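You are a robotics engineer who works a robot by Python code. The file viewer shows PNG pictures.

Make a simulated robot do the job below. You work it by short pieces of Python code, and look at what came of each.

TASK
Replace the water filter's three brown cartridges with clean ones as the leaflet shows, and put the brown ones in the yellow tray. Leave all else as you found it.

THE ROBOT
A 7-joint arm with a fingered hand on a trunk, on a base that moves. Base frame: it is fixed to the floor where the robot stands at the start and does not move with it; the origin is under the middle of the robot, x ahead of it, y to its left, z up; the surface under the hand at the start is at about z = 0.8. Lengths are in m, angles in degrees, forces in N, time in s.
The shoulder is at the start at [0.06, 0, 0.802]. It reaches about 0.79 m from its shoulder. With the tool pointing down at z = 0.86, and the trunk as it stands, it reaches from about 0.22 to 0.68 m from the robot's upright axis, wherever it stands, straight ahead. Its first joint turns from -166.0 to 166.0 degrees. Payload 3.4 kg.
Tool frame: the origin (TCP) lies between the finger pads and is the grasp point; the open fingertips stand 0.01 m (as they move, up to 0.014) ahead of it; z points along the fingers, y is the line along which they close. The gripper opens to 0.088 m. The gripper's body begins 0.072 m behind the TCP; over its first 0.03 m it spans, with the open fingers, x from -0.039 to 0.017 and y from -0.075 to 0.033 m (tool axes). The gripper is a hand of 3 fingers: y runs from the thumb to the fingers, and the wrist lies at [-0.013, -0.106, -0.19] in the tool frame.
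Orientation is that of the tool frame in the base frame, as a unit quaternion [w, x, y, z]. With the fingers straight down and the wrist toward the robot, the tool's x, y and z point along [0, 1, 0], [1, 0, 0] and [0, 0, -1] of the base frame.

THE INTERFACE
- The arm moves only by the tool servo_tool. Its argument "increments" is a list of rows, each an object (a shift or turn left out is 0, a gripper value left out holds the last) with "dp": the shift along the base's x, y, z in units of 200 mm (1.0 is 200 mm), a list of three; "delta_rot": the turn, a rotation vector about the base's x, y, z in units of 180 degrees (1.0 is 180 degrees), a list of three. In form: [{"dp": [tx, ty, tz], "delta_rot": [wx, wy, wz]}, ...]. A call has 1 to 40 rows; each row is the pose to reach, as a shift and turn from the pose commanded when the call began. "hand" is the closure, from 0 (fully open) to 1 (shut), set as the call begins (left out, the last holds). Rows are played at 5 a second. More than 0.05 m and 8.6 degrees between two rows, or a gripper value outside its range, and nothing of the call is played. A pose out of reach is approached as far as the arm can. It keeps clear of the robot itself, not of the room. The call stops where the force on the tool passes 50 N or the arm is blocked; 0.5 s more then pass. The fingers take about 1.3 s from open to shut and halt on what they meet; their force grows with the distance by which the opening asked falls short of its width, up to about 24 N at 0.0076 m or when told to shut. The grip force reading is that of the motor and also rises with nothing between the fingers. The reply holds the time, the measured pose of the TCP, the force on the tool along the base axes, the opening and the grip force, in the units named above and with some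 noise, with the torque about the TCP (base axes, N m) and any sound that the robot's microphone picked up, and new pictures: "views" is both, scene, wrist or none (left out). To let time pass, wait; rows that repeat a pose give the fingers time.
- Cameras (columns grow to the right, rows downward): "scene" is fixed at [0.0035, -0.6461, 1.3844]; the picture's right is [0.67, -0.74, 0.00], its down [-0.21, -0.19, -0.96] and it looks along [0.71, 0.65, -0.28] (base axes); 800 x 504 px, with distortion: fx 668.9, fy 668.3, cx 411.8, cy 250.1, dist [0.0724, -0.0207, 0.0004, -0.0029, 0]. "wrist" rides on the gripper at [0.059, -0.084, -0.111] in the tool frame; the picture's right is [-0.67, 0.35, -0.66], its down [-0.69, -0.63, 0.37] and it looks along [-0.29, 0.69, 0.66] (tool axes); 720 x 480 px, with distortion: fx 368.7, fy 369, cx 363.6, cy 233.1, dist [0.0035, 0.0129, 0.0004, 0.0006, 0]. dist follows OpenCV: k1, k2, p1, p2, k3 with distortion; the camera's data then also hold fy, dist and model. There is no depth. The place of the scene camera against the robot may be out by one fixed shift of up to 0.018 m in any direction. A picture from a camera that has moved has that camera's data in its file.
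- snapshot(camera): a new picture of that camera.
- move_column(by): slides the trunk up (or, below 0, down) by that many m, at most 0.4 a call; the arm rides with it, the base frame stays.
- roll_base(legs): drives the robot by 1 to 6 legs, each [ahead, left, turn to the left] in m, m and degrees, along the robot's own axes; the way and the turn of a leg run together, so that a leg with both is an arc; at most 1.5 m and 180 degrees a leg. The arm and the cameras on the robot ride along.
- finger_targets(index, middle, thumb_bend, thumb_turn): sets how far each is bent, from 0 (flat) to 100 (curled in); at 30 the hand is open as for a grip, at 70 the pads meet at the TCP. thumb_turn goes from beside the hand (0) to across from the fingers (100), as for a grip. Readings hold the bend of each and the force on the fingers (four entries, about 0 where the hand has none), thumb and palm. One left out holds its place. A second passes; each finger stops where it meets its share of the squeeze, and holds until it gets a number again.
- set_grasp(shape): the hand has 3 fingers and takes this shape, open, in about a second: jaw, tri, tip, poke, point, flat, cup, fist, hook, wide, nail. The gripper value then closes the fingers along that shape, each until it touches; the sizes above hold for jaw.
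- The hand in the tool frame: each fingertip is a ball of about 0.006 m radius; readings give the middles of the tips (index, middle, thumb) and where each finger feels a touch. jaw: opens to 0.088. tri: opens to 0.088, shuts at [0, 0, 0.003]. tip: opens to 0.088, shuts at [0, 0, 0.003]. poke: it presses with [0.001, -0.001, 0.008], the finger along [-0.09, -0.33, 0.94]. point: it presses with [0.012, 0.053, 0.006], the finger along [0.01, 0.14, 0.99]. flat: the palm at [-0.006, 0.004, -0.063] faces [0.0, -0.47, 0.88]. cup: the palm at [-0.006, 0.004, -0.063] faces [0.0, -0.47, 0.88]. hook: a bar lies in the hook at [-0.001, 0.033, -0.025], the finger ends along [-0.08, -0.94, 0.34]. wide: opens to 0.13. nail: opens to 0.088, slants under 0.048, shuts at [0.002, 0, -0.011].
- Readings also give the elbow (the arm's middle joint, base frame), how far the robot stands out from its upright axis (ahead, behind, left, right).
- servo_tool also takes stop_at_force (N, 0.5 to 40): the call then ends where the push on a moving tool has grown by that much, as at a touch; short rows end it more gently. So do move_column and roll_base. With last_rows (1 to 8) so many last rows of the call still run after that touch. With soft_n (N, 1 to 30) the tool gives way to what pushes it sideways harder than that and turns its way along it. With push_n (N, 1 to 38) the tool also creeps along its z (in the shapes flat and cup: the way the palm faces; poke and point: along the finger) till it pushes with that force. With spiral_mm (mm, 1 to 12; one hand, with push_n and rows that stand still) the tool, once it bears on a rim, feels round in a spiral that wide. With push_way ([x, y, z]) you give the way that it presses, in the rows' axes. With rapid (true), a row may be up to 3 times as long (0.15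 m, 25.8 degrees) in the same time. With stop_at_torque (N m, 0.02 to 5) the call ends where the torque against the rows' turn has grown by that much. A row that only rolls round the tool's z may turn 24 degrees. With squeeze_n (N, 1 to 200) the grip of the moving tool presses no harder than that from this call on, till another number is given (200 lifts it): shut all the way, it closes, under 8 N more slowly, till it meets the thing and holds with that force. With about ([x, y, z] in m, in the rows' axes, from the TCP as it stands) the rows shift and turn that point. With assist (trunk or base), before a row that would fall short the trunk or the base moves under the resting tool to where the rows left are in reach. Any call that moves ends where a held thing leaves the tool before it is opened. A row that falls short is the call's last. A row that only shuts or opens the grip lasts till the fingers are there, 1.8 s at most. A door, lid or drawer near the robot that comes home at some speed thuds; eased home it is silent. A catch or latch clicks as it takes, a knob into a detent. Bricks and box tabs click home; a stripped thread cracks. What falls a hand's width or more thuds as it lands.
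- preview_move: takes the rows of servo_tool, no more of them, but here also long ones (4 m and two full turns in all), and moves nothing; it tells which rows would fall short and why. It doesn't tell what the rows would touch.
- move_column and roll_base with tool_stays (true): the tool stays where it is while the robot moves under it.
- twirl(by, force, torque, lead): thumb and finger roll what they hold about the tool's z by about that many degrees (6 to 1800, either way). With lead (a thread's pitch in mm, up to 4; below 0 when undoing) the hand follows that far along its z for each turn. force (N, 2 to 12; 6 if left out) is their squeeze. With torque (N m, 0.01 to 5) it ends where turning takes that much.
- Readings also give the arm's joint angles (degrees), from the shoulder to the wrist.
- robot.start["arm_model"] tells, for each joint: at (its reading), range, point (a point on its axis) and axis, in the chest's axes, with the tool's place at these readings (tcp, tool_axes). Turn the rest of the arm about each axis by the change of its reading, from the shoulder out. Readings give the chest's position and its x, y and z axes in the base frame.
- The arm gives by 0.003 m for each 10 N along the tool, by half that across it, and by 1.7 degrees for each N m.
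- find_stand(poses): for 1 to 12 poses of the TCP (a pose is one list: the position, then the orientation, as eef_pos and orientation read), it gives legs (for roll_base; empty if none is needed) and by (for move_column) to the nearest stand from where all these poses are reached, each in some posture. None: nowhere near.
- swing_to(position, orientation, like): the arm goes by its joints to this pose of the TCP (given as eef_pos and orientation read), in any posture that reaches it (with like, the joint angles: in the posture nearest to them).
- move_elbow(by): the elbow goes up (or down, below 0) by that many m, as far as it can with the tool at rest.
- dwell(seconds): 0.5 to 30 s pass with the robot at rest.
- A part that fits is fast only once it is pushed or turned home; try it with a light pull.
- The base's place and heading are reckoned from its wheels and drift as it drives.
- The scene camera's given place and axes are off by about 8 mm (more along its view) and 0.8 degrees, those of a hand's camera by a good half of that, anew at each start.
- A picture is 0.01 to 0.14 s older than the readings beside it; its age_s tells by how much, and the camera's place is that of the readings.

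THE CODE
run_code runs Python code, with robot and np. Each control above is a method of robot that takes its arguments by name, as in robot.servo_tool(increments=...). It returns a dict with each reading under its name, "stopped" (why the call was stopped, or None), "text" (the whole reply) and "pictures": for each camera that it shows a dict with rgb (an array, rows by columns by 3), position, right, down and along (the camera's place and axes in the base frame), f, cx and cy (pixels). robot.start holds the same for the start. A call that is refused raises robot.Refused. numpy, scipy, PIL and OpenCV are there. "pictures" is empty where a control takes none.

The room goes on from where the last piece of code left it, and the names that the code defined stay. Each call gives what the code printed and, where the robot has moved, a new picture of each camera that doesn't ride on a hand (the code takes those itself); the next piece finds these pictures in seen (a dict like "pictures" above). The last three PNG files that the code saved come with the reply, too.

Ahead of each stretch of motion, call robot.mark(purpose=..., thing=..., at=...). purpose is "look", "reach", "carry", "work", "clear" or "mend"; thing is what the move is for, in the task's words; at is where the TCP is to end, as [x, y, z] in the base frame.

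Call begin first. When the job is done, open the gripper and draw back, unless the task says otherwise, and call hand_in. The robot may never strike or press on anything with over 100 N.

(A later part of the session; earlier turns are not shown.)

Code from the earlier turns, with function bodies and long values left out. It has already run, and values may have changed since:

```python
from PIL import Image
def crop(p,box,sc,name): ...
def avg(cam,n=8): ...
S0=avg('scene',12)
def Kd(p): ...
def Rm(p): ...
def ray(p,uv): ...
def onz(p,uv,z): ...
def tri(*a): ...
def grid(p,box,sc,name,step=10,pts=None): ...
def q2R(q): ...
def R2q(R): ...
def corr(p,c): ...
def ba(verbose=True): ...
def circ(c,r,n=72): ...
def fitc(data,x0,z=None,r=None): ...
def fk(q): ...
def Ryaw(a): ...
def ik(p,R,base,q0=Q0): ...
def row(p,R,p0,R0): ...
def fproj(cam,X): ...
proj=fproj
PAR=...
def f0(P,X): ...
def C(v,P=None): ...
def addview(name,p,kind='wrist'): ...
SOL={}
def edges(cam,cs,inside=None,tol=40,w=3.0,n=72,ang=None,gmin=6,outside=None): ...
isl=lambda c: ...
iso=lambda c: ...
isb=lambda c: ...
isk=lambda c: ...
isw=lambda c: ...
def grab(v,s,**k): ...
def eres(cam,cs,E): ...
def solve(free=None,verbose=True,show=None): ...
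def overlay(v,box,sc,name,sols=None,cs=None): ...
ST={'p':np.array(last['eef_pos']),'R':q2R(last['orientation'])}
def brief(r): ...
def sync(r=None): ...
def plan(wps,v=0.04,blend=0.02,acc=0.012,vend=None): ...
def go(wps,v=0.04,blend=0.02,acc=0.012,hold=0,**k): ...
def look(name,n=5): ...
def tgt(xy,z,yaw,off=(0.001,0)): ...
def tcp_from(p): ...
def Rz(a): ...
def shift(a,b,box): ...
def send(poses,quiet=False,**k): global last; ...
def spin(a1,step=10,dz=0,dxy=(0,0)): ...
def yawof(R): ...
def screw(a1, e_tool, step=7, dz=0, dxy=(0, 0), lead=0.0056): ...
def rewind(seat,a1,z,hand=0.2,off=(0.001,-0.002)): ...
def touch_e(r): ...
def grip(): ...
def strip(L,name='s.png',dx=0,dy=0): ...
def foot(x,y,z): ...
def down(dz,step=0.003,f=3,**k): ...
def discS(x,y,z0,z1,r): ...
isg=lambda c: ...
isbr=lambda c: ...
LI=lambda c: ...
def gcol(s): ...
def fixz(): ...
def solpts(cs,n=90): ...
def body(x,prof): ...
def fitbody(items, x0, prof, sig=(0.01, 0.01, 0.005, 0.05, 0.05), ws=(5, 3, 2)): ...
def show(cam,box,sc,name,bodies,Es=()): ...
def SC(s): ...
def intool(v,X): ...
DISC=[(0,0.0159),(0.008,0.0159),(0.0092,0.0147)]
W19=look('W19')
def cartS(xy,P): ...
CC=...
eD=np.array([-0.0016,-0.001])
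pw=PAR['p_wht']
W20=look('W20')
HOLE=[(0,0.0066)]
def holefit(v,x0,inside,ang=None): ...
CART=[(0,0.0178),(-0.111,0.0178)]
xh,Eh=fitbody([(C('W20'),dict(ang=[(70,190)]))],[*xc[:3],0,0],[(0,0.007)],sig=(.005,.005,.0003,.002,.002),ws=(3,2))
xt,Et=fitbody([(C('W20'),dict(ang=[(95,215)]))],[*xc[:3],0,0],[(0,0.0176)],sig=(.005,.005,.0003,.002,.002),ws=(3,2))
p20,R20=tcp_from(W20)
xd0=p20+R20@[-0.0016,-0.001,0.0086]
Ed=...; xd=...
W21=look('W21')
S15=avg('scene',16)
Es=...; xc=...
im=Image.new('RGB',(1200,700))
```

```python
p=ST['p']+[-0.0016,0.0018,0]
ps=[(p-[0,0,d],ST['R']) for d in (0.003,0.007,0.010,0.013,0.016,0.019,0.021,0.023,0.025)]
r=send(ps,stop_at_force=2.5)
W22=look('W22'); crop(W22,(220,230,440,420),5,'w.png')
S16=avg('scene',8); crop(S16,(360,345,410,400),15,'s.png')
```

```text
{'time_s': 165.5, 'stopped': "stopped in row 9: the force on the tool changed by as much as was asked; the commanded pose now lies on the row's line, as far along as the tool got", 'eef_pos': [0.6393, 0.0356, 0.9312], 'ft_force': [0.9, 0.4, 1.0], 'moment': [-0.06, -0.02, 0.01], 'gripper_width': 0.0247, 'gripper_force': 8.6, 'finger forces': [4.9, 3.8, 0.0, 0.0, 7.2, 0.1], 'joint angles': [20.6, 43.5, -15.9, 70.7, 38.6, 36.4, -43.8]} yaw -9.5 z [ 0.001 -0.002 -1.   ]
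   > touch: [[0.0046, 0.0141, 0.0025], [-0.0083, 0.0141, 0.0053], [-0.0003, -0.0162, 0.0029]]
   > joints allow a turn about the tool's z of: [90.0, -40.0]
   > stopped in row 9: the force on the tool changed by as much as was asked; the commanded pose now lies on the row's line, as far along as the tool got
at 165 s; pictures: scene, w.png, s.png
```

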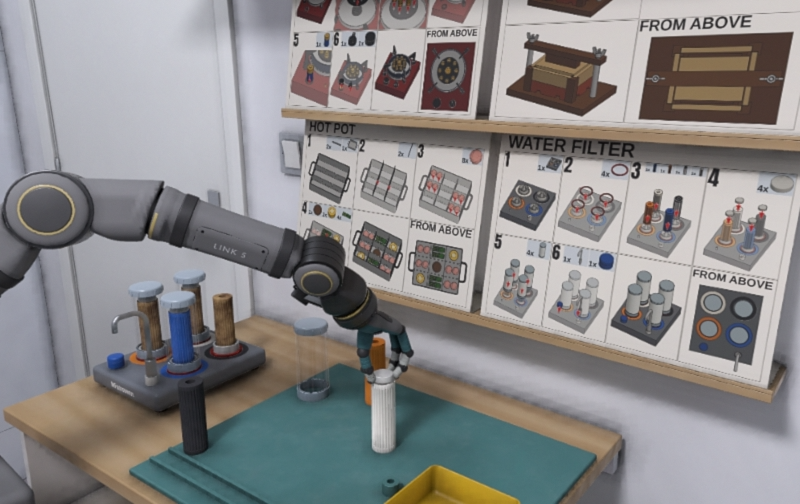

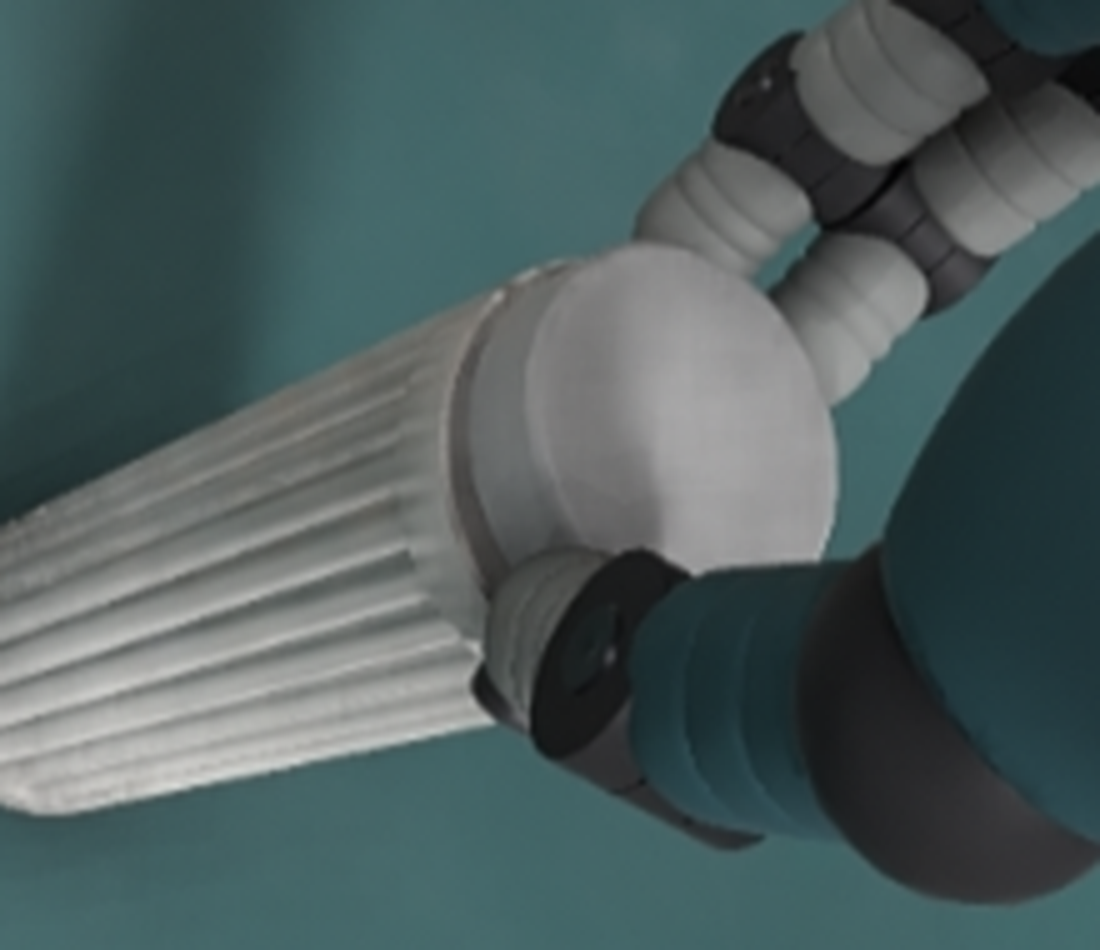

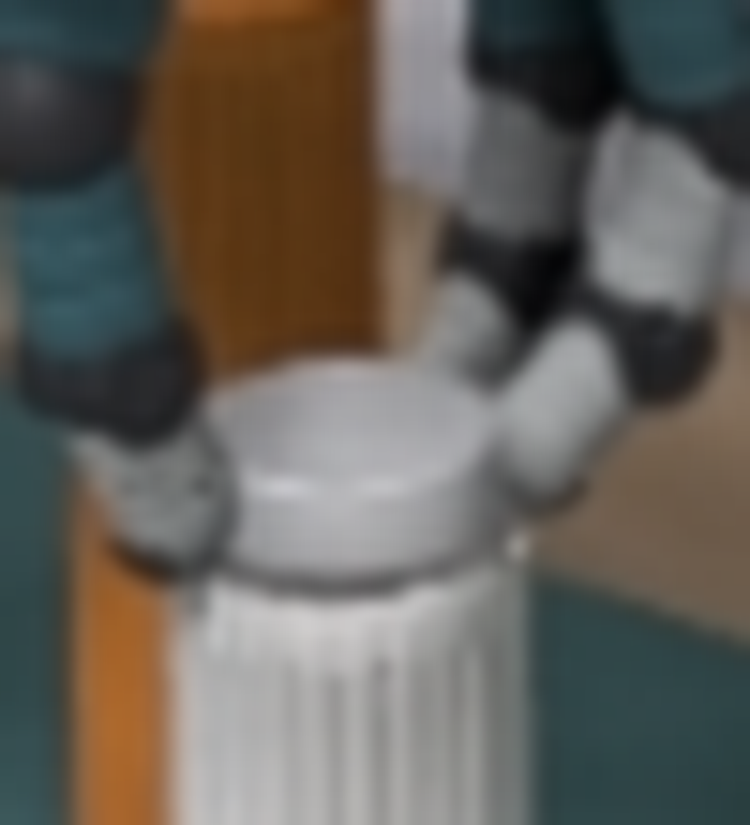

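```python
robot.mark(purpose='clear',thing='grey disc',at=[0.64,0.035,0.97])
p=ST['p'].copy()
r=send([(p,ST['R'])]*2,hand=0.33,quiet=True)
sK=PAR['sK']
robot.mark(purpose='reach',thing='brown cartridge of the black seat',at=[*sK,0.935])
r=go([(p+[0,0,0.045],-8,0.03),([0.60,0.25,1.03],20),(tgt(sK,1.02,42),42),(tgt(sK,0.975,42),42,0.03)],v=0.045,blend=0.03)
W23=look('W23')
xb,Es=fitbody([(C('W23'),dict(inside=lambda c:c[0]>c[2]*1.3,ang=[(-110,85)],n=120))],[*sK,0.9506,0,0],CART,sig=(.005,.005,.0005,.003,.003),ws=(3,2))
show(C('W23'),(140,230,420,440),4,'w.png',[body(xb,CART)],Es)
print(intool('W23',xb[:3]))
```

```text
{'time_s': 170.9, 'stopped': None, 'eef_pos': [0.6336, 0.4638, 0.9763], 'ft_force': [1.0, 0.7, -0.5], 'moment': [0.0, -0.02, -0.01], 'gripper_width': 0.0602, 'gripper_force': 0.1, 'finger forces': [0.1, 0.1, 0.0, 0.0, 0.0, 0.0], 'joint angles': [-8.0, 32.9, 3.8, 77.8, 25.6, 39.3, -46.4]} yaw 42.2 z [ 0.002 -0.001 -1.   ]
   > joints allow a turn about the tool's z of: [110.0, -50.0]
fit [0.6319 0.4627 0.9528] tilt [ 0.  -0.1] sd [0.3 0.  0.4] [0.2 0.3] n [63] med 0.11
[-0.00129551 -0.00260427  0.02403879]
at 171 s; pictures: scene, w.png
```

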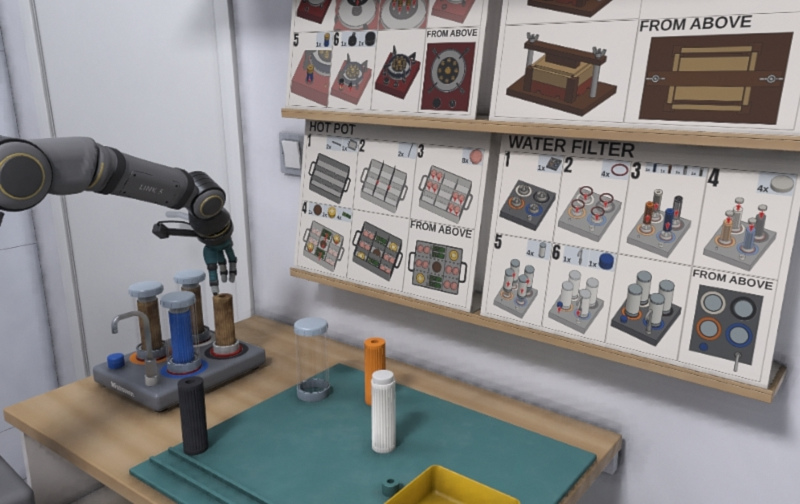

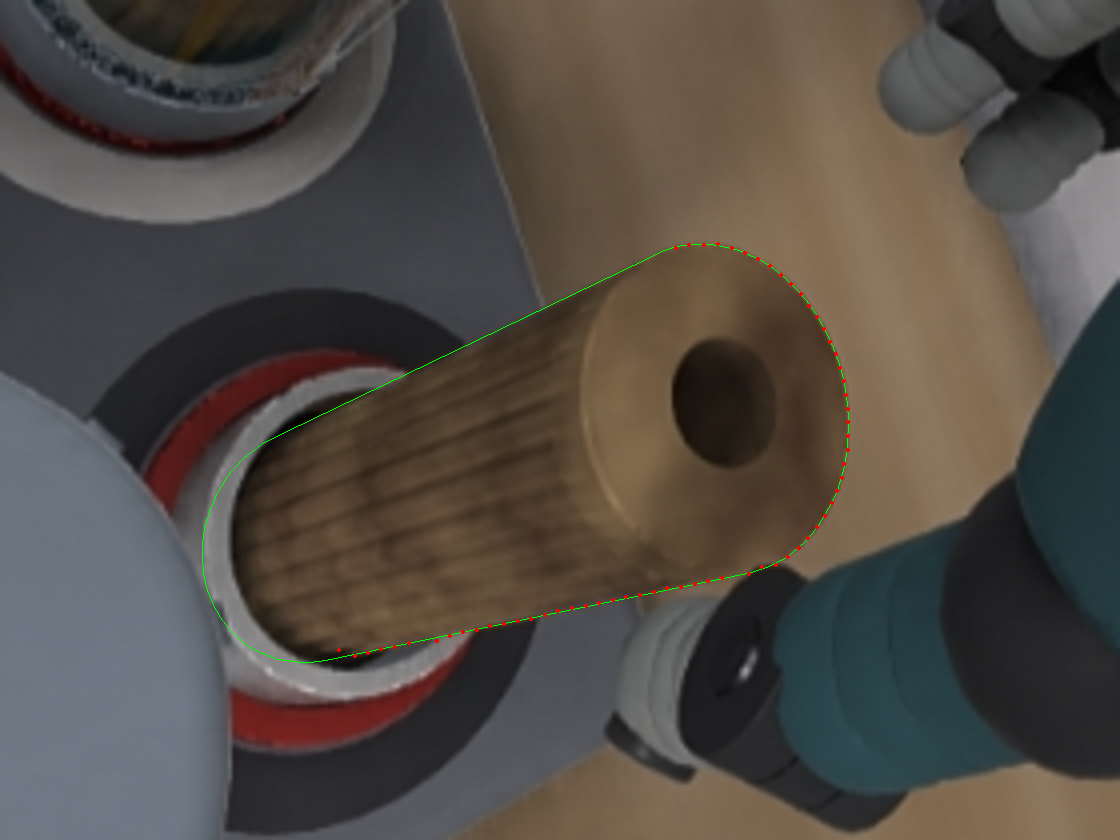

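```python
MP=np.array([0.0588,-0.0843,-0.1109])
p=ST['p']+ST['R']@[0,-0.0012,0]; p[2]=0.9345
r=go([(p,42)],v=0.02)
r=send([(ST['p'],ST['R'])]*2,hand=1.0,squeeze_n=20)
if sum(r['finger forces'][:2])<12: r=send([(ST['p'],ST['R'])]*2)
CG={'z':r['eef_pos'][2]}
robot.mark(purpose='work',thing='brown cartridge of the black seat',at=[*sK,0.965])
r=send([(p+[0,0,0.004*i],ST['R']) for i in range(1,8)],stop_at_force=14)
W24=look('W24'); crop(W24,(140,230,420,440),4,'w.png')
```

```text
{'time_s': 172.0, 'stopped': None, 'eef_pos': [0.6336, 0.4619, 0.9362], 'ft_force': [0.7, -0.2, -0.5], 'moment': [-0.02, -0.01, 0.04], 'gripper_width': 0.0602, 'gripper_force': 0.1, 'finger forces': [0.0, 0.0, 0.0, 0.0, 0.0, 0.0], 'joint angles': [-7.8, 35.9, 3.6, 81.0, 29.7, 34.1, -51.8]} yaw 42.2 z [ 0.002 -0.001 -1.   ]
   > joints allow a turn about the tool's z of: [110.0, -50.0]
{'time_s': 174.4, 'stopped': None, 'eef_pos': [0.6337, 0.4619, 0.9362], 'ft_force': [-0.4, 0.7, -0.1], 'moment': [0.03, 0.0, -0.01], 'gripper_width': 0.0213, 'gripper_force': 19.9, 'finger forces': [13.0, 6.4, 0.0, 0.0, 19.9, 0.1], 'joint angles': [-7.8, 35.9, 3.6, 81.0, 29.7, 34.1, -51.8]} yaw 42.2 z [ 0.002 -0.001 -1.   ]
   > mean force: [0.28, 0.13, -0.07]
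   > touch: [[0.0046, 0.0148, 0.004], [-0.0079, 0.0118, 0.0039], [-0.0001, -0.0192, 0.0037]]
   > joints allow a turn about the tool's z of: [110.0, -50.0]
{'time_s': 176.2, 'stopped': None, 'eef_pos': [0.6329, 0.4626, 0.9632], 'ft_force': [0.7, -0.2, -1.0], 'moment': [-0.02, -0.02, 0.02], 'gripper_width': 0.0218, 'gripper_force': 19.8, 'finger forces': [12.3, 6.9, 0.0, 0.1, 19.0, 0.0], 'joint angles': [-8.9, 33.5, 2.4, 79.4, 28.0, 37.7, -48.8]} yaw 42.2 z [ 0.002 -0.001 -1.   ]
   > touch: [[0.0033, 0.0146, 0.0026], [-0.0081, 0.0107, 0.0034], [0.0013, -0.0201, 0.0027]]
   > joints allow a turn about the tool's z of: [110.0, -50.0]
at 176 s; pictures: scene, w.png
```

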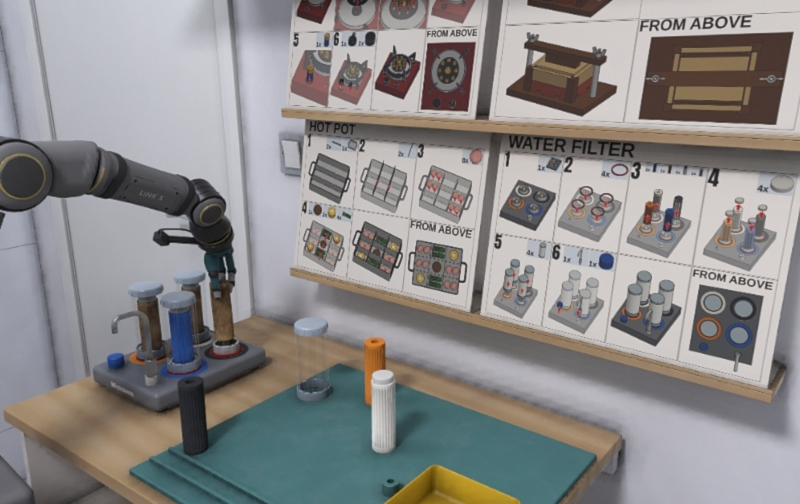

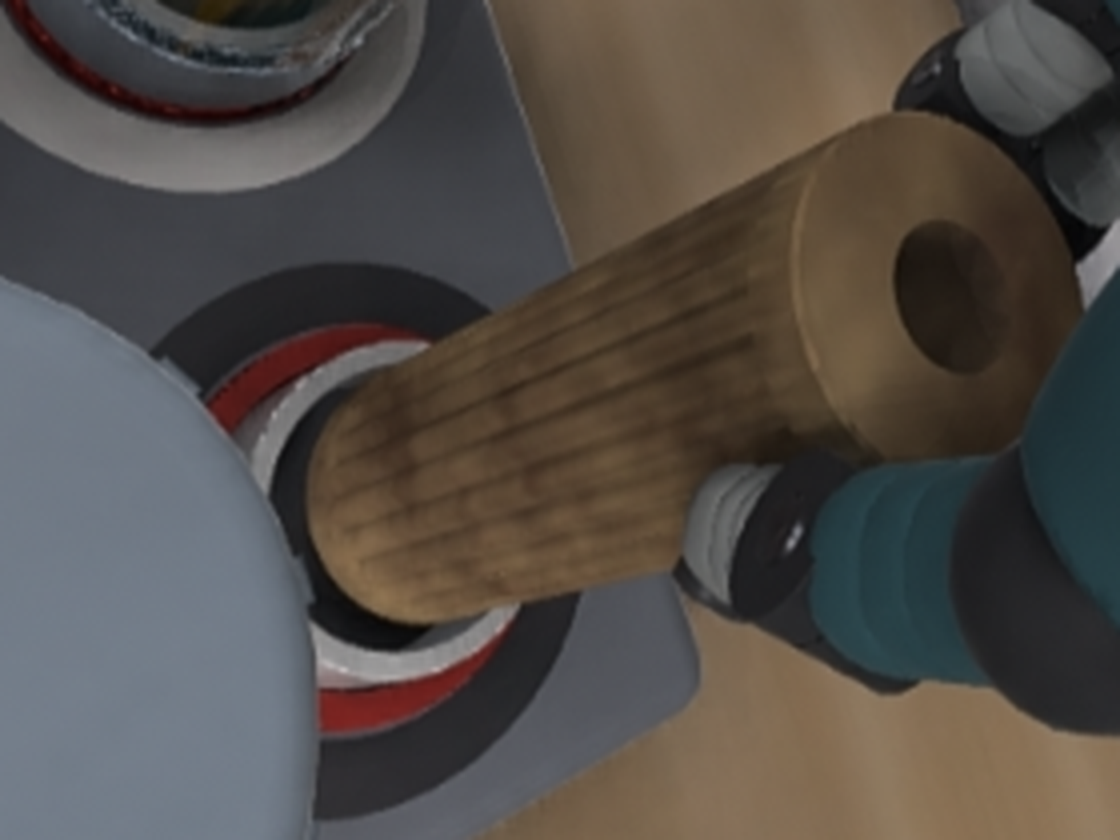

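```python
print('floor corner',tri((C('W19'),(487,413)),(C('W0'),(477,399))))
print('rim corner',tri((C('W19'),(537,402)),(C('W0'),(497.5,393))), onz(C('S0'),(520,502),0.845))
for z in (0.84,0.85):
    print(z,'left rim S',[onz(C('S0'),uv,z).round(3) for uv in [(431,465),(384,502)]],'far rim S',[onz(C('S0'),uv,z).round(3) for uv in [(440,465),(516,499)]])
    print('  right rim W19',[onz(C('W19'),uv,z).round(3) for uv in [(542,420),(549,479)]],'left rim W19',[onz(C('W19'),uv,z).round(3) for uv in [(397,400),(380,479)]])
print('left foot W19',[onz(C('W19'),uv,0.81).round(3) for uv in [(345,395),(323,479)]],'floor corner S',onz(C('S0'),(435,491.5),0.812))
grid(W19,(300,300,570,480),4,'w.png',10)
```

```text
floor corner (array([ 0.6174, -0.2229,  0.8158]), [0.0004, 0.0004])
rim corner (array([ 0.6164, -0.2108,  0.8614]), [0.0001, 0.0001]) [ 0.63180844 -0.2233692   0.845     ]
0.84 left rim S [array([ 0.619, -0.085,  0.84 ]), array([ 0.519, -0.095,  0.84 ])] far rim S [array([ 0.628, -0.094,  0.84 ]), array([ 0.639, -0.212,  0.84 ])]
  right rim W19 [array([ 0.628, -0.255,  0.84 ]), array([ 0.592, -0.262,  0.84 ])] left rim W19 [array([ 0.568, -0.115,  0.84 ]), array([ 0.533, -0.117,  0.84 ])]
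0.85 left rim S [array([ 0.608, -0.095,  0.85 ]), array([ 0.509, -0.105,  0.85 ])] far rim S [array([ 0.616, -0.104,  0.85 ]), array([ 0.627, -0.22 ,  0.85 ])]
  right rim W19 [array([ 0.618, -0.237,  0.85 ]), array([ 0.585, -0.244,  0.85 ])] left rim W19 [array([ 0.563, -0.107,  0.85 ]), array([ 0.53 , -0.109,  0.85 ])]
left foot W19 [array([ 0.568, -0.104,  0.81 ]), array([ 0.528, -0.109,  0.81 ])] floor corner S [ 0.60865169 -0.10174014  0.812     ]
at 176 s; pictures: w.png
```

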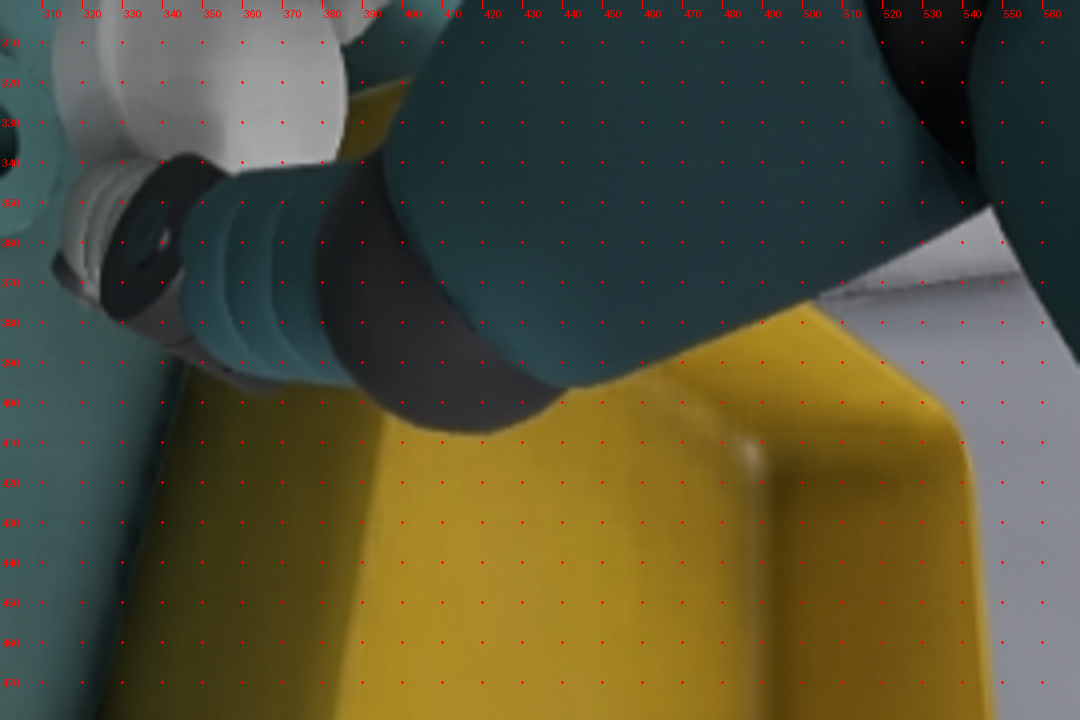

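```python
T1=np.array([0.576,-0.145])
robot.mark(purpose='carry',thing='brown cartridge',at=[*T1,0.91])
p=ST['p'].copy()
wps=[(p+[0,0,0.085],42),([0.62,0.37,1.065],28),([0.56,0.05,1.03],-22),([*T1,0.99],-42),([*T1,0.922],-42,0.03)]
ps=plan(wps,v=0.045,blend=0.025); print(len(ps))
pv=robot.preview_move(increments=[row(p,R,ST['p'],ST['R']) for p,R in ps])['text']; print(pv)
if pv.startswith('every row'):
    r=send(ps)
    W25=look('W25'); crop(W25,(0,0,720,480),2,'w.png')
```

```text
21
every row is in reach
fingertips at the last pose, as now bent (base frame): [[0.593, -0.154, 0.92], [0.58, -0.162, 0.92], [0.56, -0.129, 0.92]]
{'time_s': 181.8, 'stopped': None, 'eef_pos': [0.5763, -0.143, 0.9221], 'ft_force': [0.3, 0.7, -0.5], 'moment': [0.03, 0.02, 0.01], 'gripper_width': 0.0211, 'gripper_force': 19.7, 'finger forces': [12.3, 7.4, 0.0, 0.0, 19.0, 0.0], 'joint angles': [32.3, 56.1, -25.3, 53.2, 32.1, 38.4, -16.9]} yaw -41.6 z [-0.001 -0.003 -1.   ]
   > touch: [[0.0035, 0.0153, 0.0035], [-0.0081, 0.0122, 0.0042], [0.0, -0.0194, 0.0029]]
   > joints allow a turn about the tool's z of: [50.0, -30.0]
at 182 s; pictures: scene, w.png
```

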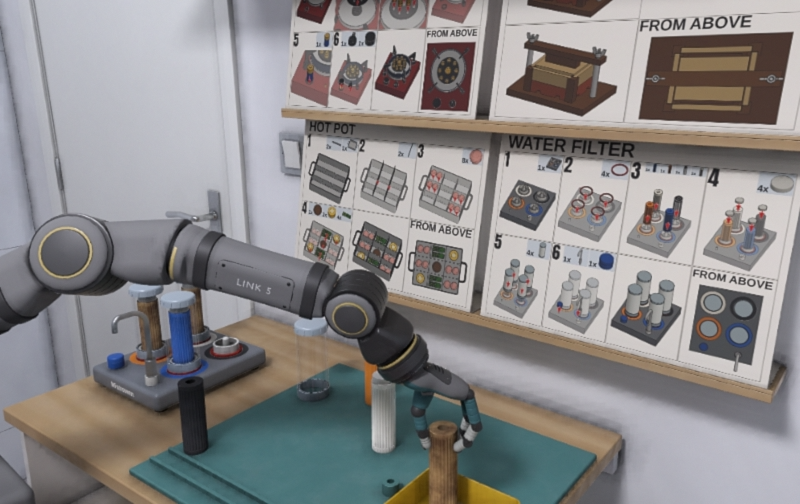

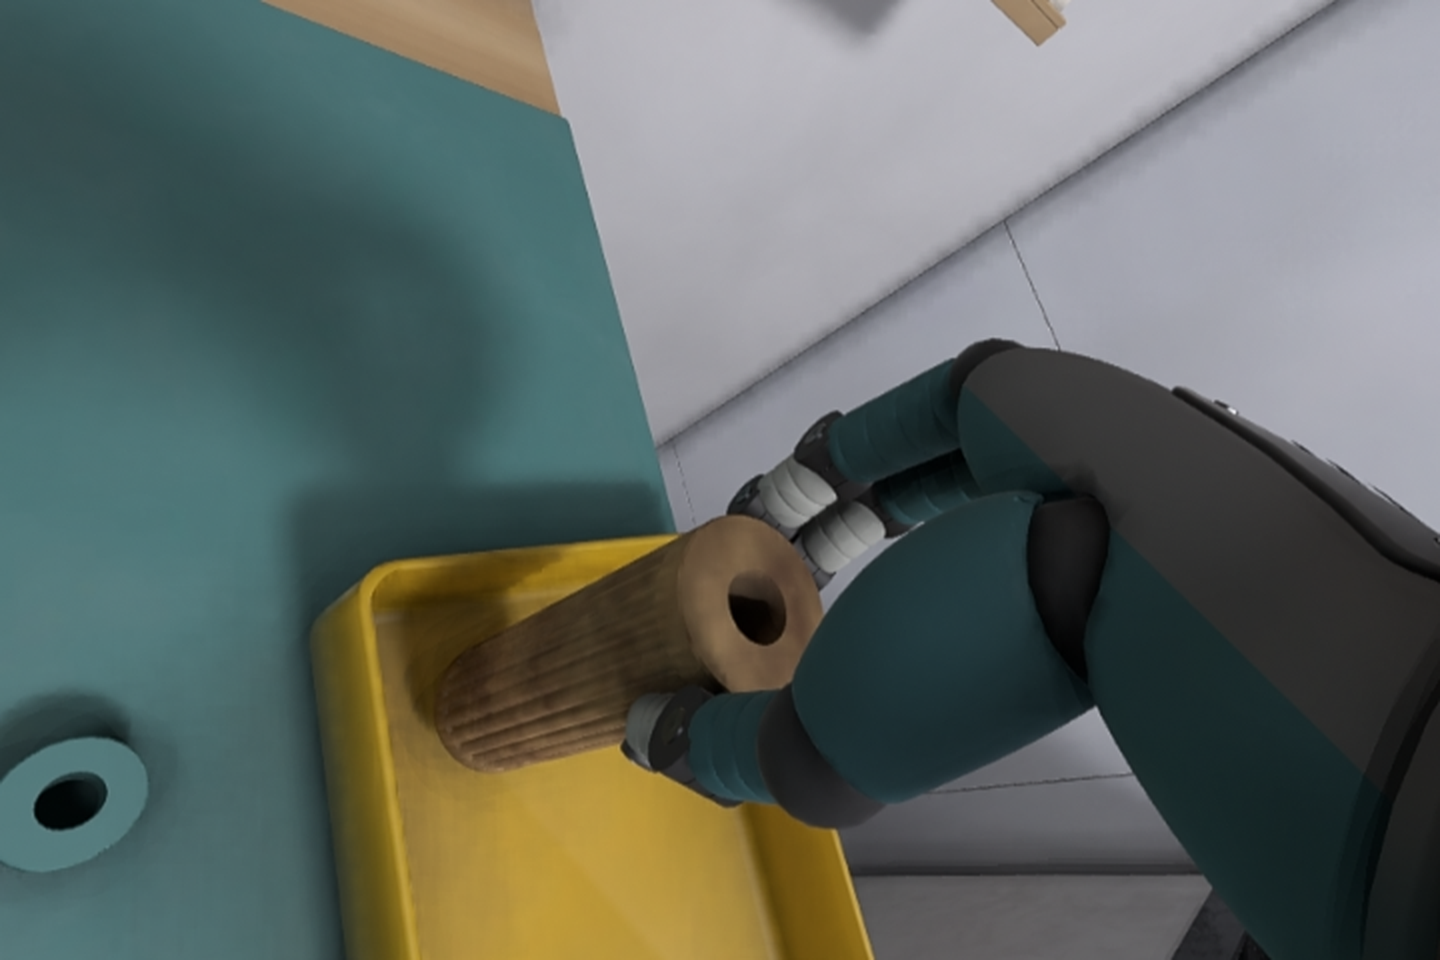

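```python
S17=avg('scene',6)
p25,R25=tcp_from(W25)
x0=p25+R25@[-0.001,-0.002,-0.0145]
xb,Es=fitbody([(C('W25'),dict(inside=lambda c:c[0]>c[2]*1.2 and c[2]>0.42*c[0],n=120)),(SC(S17),dict(inside=lambda c:c[0]>c[2]*1.2 and c[2]>0.42*c[0],n=100))],[*x0,0,0],CART,sig=(.005,.005,.001,.05,.05))
print(intool('W25',xb[:3]))
show(C('W25'),(200,230,440,420),4,'w.png',[body(xb,CART)],Es[:1])
if np.hypot(*xb[3:])<np.radians(4):
    r=down(0.022,0.0025,f=2.5)
```

```text
fit [ 0.5769 -0.1417  0.9373] tilt [0.3 0.3] sd [0.1 0.2 0.2] [0.1 0.1] n [54, 60] med 0.3
[ 0.00117282 -0.0002155  -0.0153486 ]
{'time_s': 183.9, 'stopped': "stopped in row 8: the force on the tool changed by as much as was asked; the commanded pose now lies on the row's line, as far along as the tool got", 'eef_pos': [0.5769, -0.145, 0.9101], 'ft_force': [-1.4, 0.1, 0.0], 'moment': [0.01, -0.02, -0.01], 'gripper_width': 0.0211, 'gripper_force': 20.2, 'finger forces': [12.3, 7.8, 0.0, 0.0, 19.6, 0.0], 'joint angles': [32.8, 57.5, -24.7, 52.9, 32.3, 37.1, -17.3]} yaw -41.6 z [-0.001 -0.003 -1.   ]
   > touch: [[0.0046, 0.0146, 0.0038], [-0.0078, 0.0112, 0.0036], [0.0003, -0.0193, 0.0029]]
   > joints allow a turn about the tool's z of: [50.0, -30.0]
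   > stopped in row 8: the force on the tool changed by as much as was asked; the commanded pose now lies on the row's line, as far along as the tool got
at 184 s; pictures: scene, w.png
```

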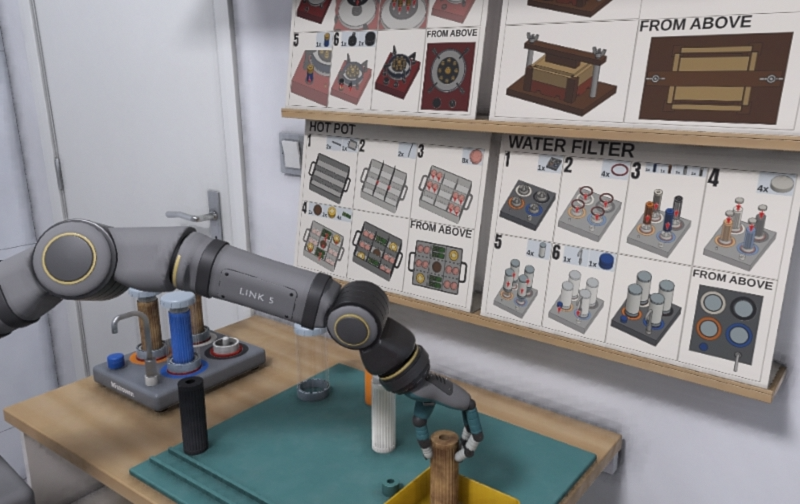

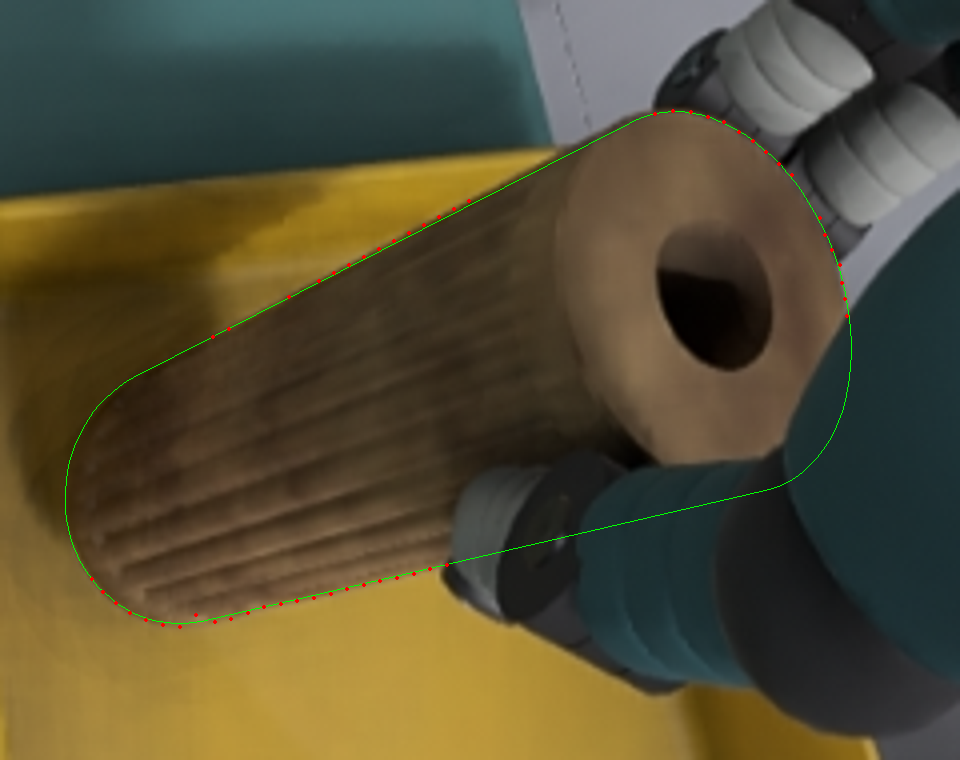

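```python
robot.mark(purpose='clear',thing='brown cartridge',at=[*T1,0.96])
p=ST['p'].copy()
r=send([(p,ST['R'])]*2,hand=0.33,quiet=True)
pb=PAR['p_blk']
robot.mark(purpose='reach',thing='clean black cartridge',at=[pb[0],pb[1],0.906])
wps=[(p+[0,0,0.06],-42,0.03),([0.50,0.05,0.99],0),(tgt(pb,0.985,45),45),(tgt(pb,0.948,45),45,0.03)]
ps=plan(wps,v=0.045,blend=0.025)
pv=robot.preview_move(increments=[row(p,R,ST['p'],ST['R']) for p,R in ps])['text']; print(pv)
if pv.startswith('every row'):
    r=send(ps)
    W26=look('W26'); 
    xb,Es=fitbody([(C('W26'),dict(inside=CC['blk'],outside=lambda c:c[1]>c[0]+12 or c[0]>80,n=120))],[*pb,0,0],CART,sig=(.005,.005,.0007,.002,.002))
    print(intool('W26',xb[:3]))
    show(C('W26'),(0,0,720,480),2,'w.png',[body(xb,CART)],Es)
```

```text
every row is in reach
fingertips at the last pose, as now bent (base frame): [[0.464, 0.267, 0.944], [0.474, 0.257, 0.944], [0.417, 0.212, 0.945]]
{'time_s': 190.3, 'stopped': None, 'eef_pos': [0.442, 0.2372, 0.9476], 'ft_force': [-0.2, -0.2, 0.2], 'moment': [0.0, 0.0, -0.03], 'gripper_width': 0.0605, 'gripper_force': 0.0, 'finger forces': [0.0, 0.0, 0.0, 0.1, 0.0, 0.0], 'joint angles': [30.6, 2.1, 4.1, 126.1, 48.1, 49.3, -102.4]} yaw 45.0 z [-0.002 -0.004 -1.   ]
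   > joints allow a turn about the tool's z of: [50.0, -160.0]
fit [0.4434 0.2381 0.922 ] tilt [-0.1  0.1] sd [0.2 0.1 0.2] [0.1 0. ] n [118] med 0.07
[0.00091069 0.00027527 0.02591144]
at 190 s; pictures: scene, w.png
```

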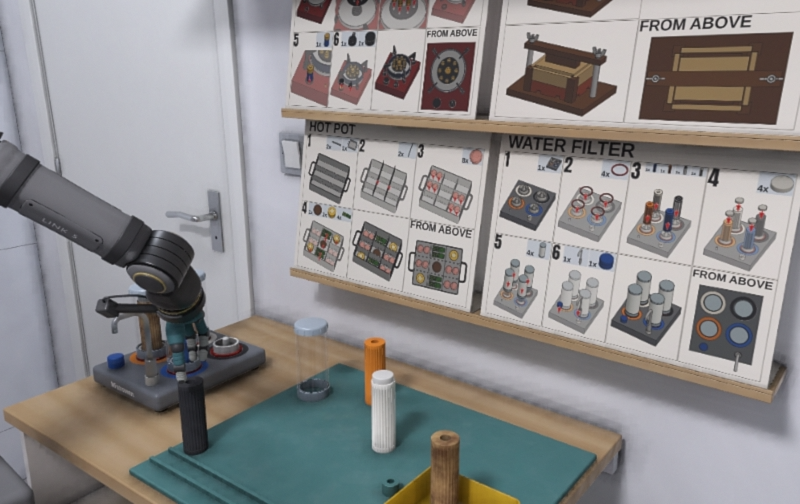

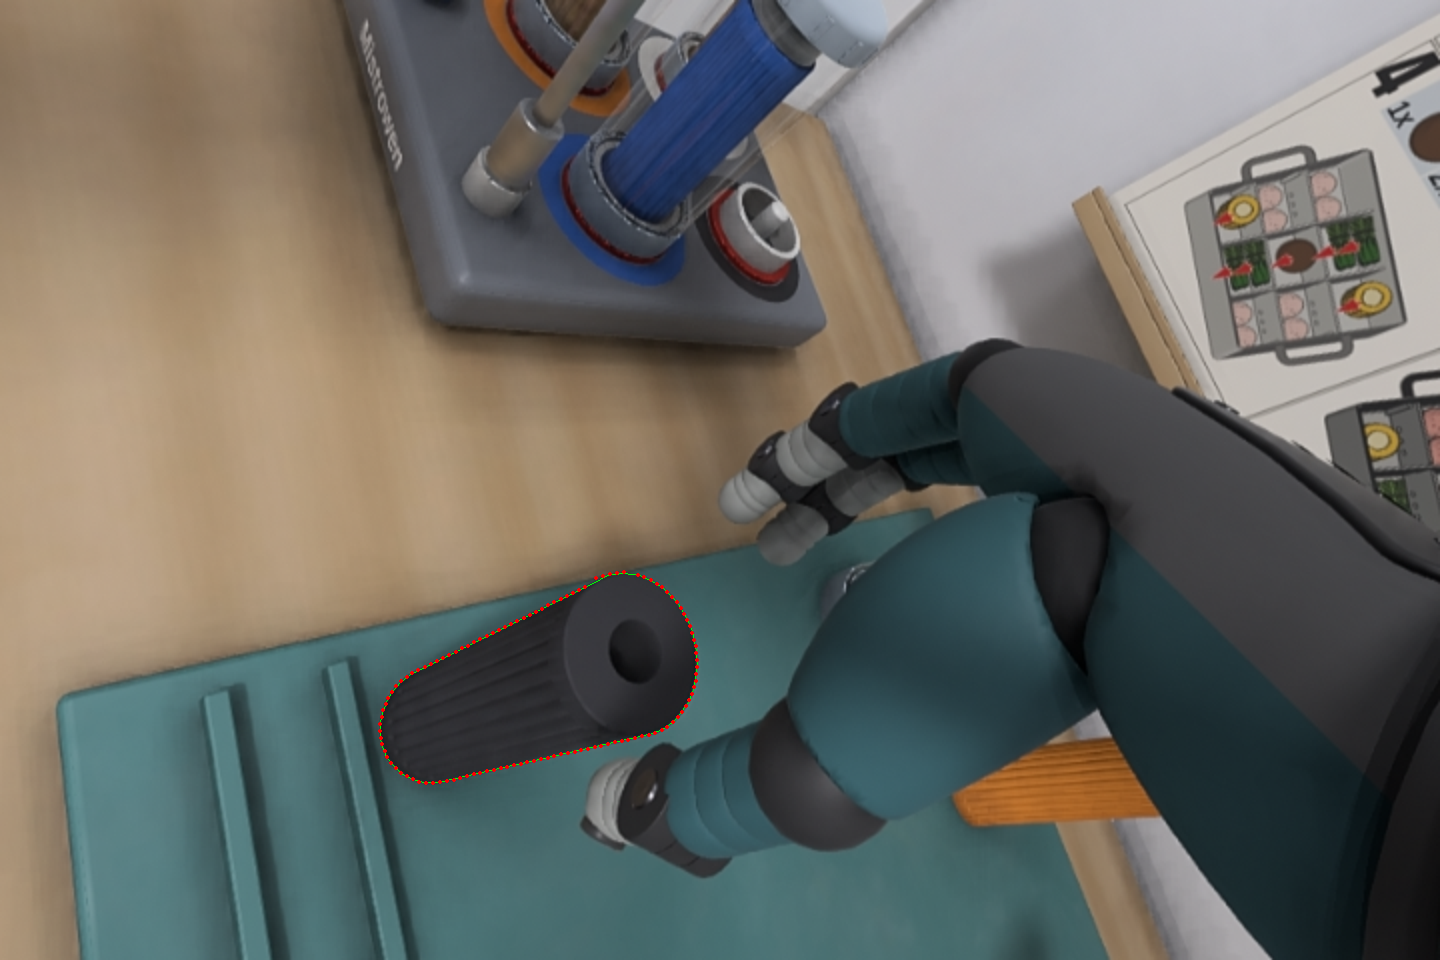

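```python
p=ST['p']+ST['R']@[0.0016,0.001,0]; p[2]=0.906
r=go([(p,45)],v=0.02)
def shut(sq,need):
    r=send([(ST['p'],ST['R'])]*2,hand=1.0,squeeze_n=sq,quiet=True)
    for _ in range(2):
        if sum(r['finger forces'][:2])<need: r=send([(ST['p'],ST['R'])]*2,quiet=True)
    brief(r); return r
r=shut(20,12); zg=r['eef_pos'][2]
robot.mark(purpose='carry',thing='clean black cartridge',at=[*sK,0.936])
wps=[(p+[0,0,0.06],45,0.03),([0.56,0.33,1.02],45),([0.628,0.40,1.02],45),(tgt(sK,1.015,45),45),(tgt(sK,0.985,45),45,0.025)]
ps=plan(wps,v=0.04,blend=0.025)
print(np.array([q[0] for q in ps]).round(3))
r=send(ps+[ps[-1]])
W27=look('W27'); S18=avg('scene',10)
p27,R27=tcp_from(W27); x0=p27+R27@[-0.001,-0.001,zg-0.9215]
xb,Es=fitbody([(C('W27'),dict(inside=CC['blk'],outside=lambda c:c.max()>70,n=140))],[*x0,0,0],CART,sig=(.005,.005,.0007,.05,.05))
print(intool('W27',xb[:3]),'bottom',solpts(body(xb,[(-0.111,0)]),1))
show(C('W27'),(140,230,440,440),4,'w.png',[body(xb,CART),SOL['ringK'](PAR)],Es)
show(SC(S18),(195,255,260,365),9,'s.png',[body(xb,CART),SOL['ringK'](PAR)])
```

```text
{'time_s': 191.4, 'stopped': None, 'eef_pos': [0.4431, 0.2399, 0.9044], 'ft_force': [-0.2, -0.5, -0.1], 'moment': [-0.01, -0.02, -0.05], 'gripper_width': 0.0605, 'gripper_force': 0.0, 'finger forces': [0.0, 0.0, 0.0, 0.0, 0.0, 0.0], 'joint angles': [30.7, 8.0, 4.5, 128.7, 54.0, 43.5, -111.1]} yaw 45.0 z [-0.002 -0.004 -1.   ]
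   > joints allow a turn about the tool's z of: [40.0, -170.0]
{'time_s': 193.4, 'stopped': None, 'eef_pos': [0.4433, 0.2403, 0.9045], 'ft_force': [-0.4, 0.7, 0.4], 'moment': [-0.02, 0.0, 0.0], 'gripper_width': 0.0249, 'gripper_force': 14.6, 'finger forces': [12.1, 5.6, 0.0, 0.0, 18.5, 0.0], 'joint angles': [30.6, 8.0, 4.5, 128.8, 54.0, 43.5, -111.1]} yaw 45.0 z [-0.002 -0.004 -1.   ]
   > mean force: [0.3, 0.0, 0.06]
   > touch: [[0.0062, 0.0145, 0.0051], [-0.0067, 0.0128, 0.0029], [0.0003, -0.0197, 0.0017]]
   > joints allow a turn about the tool's z of: [40.0, -170.0]
[[0.442 0.24  0.918]
 [0.442 0.24  0.941]
 [0.448 0.245 0.966]
 [0.474 0.264 0.981]
 [0.503 0.287 0.994]
 [0.533 0.309 1.008]
 [0.562 0.333 1.019]
 [0.59  0.361 1.02 ]
 [0.617 0.389 1.02 ]
 [0.63  0.424 1.018]
 [0.632 0.454 1.013]
 [0.633 0.462 0.996]
 [0.633 0.462 0.985]]
{'time_s': 197.3, 'stopped': None, 'eef_pos': [0.633, 0.4621, 0.9837], 'ft_force': [0.5, 0.2, -0.9], 'moment': [0.03, 0.0, -0.01], 'gripper_width': 0.0226, 'gripper_force': 20.1, 'finger forces': [12.1, 7.4, 0.0, 0.0, 19.4, 0.1], 'joint angles': [-2.4, 33.7, 11.2, 75.8, 20.9, 41.5, -46.7]} yaw 45.3 z [-0.001 -0.002 -1.   ]
   > touch: [[0.0047, 0.0138, 0.0036], [-0.007, 0.0124, 0.004], [0.0002, -0.0201, 0.0028]]
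   > joints allow a turn about the tool's z of: [110.0, -50.0]
fit [0.6333 0.4612 0.9985] tilt [ 0.8 -0.2] sd [0.5 0.1 0.4] [0.2 0. ] n [57] med 0.21
[-0.00120406 -0.00059063 -0.01574033] bottom [[0.63167589 0.46160494 0.88748562]]
at 197 s; pictures: scene, w.png, s.png
```

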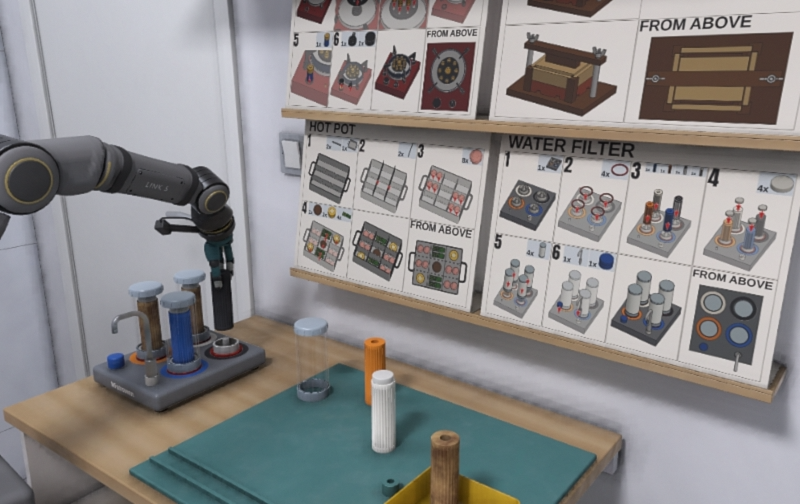

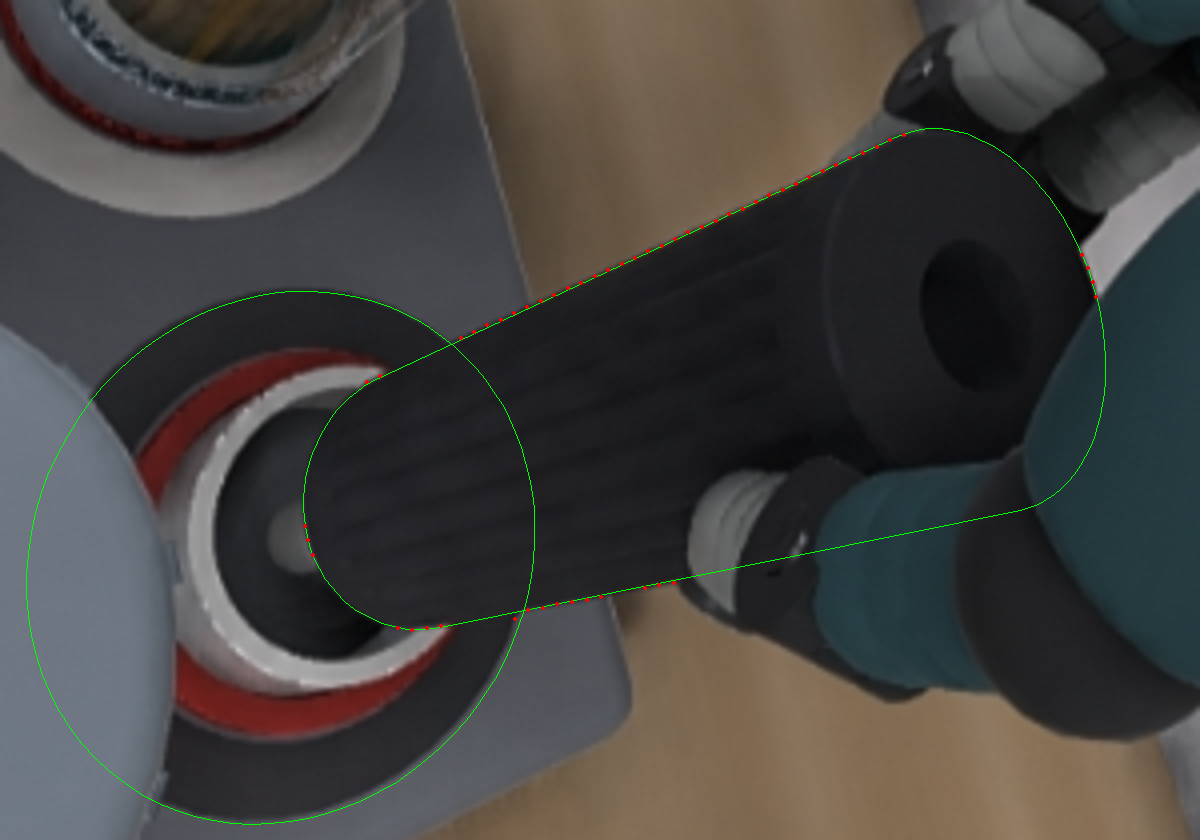

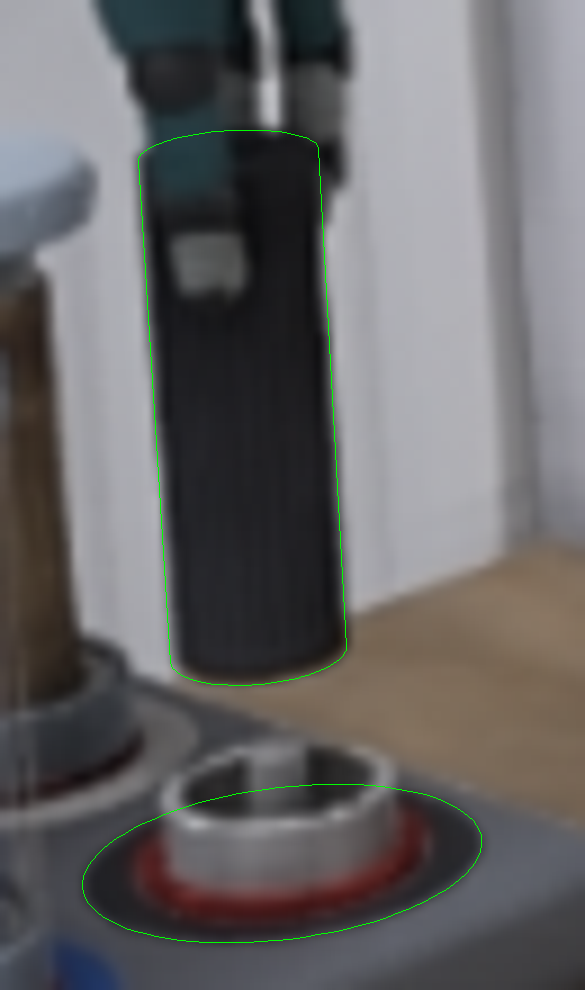

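```python
p=ST['p']+[0.0017,-0.0002,0]
ps=[(p-[0,0,d],ST['R']) for d in (0.005,0.010,0.015,0.020,0.024,0.028,0.032,0.036,0.040,0.043,0.046,0.049,0.052)]
r=send(ps,stop_at_force=3)
W28=look('W28'); S19=avg('scene',10)
p28,R28=tcp_from(W28); x0=p28+R28@intool('W27',xb[:3])
xb2,Es=fitbody([(C('W28'),dict(inside=CC['blk'],outside=lambda c:c.max()>70,n=140,ang=[(-120,85)]))],[*x0,0,0],CART,sig=(.005,.005,.0005,.05,.05))
show(C('W28'),(140,230,440,440),4,'w.png',[body(xb2,CART),SOL['ringK'](PAR)],Es)
show(SC(S19),(195,255,260,365),9,'s.png',[SOL['cartK'](PAR)])
```

```text
{'time_s': 200.7, 'stopped': "stopped in row 13: the force on the tool changed by as much as was asked; the commanded pose now lies on the row's line, as far along as the tool got", 'eef_pos': [0.6363, 0.4625, 0.9357], 'ft_force': [-0.4, 0.0, -0.6], 'moment': [0.03, 0.0, 0.02], 'gripper_width': 0.0226, 'gripper_force': 20.0, 'finger forces': [12.6, 7.5, 0.0, 0.1, 19.7, 0.1], 'joint angles': [-1.1, 38.0, 12.8, 78.6, 22.1, 35.2, -50.4]} yaw 45.3 z [-0.001 -0.002 -1.   ]
   > touch: [[0.0054, 0.0134, 0.0024], [-0.0074, 0.0136, 0.0039], [-0.0005, -0.0201, 0.0035]]
   > joints allow a turn about the tool's z of: [120.0, -50.0]
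   > stopped in row 13: the force on the tool changed by as much as was asked; the commanded pose now lies on the row's line, as far along as the tool got
fit [0.6377 0.4608 0.9502] tilt [ 0. -0.] sd [1.2 0.4 0.5] [2.7 0.9] n [37] med 0.7
at 201 s; pictures: scene, w.png, s.png
```

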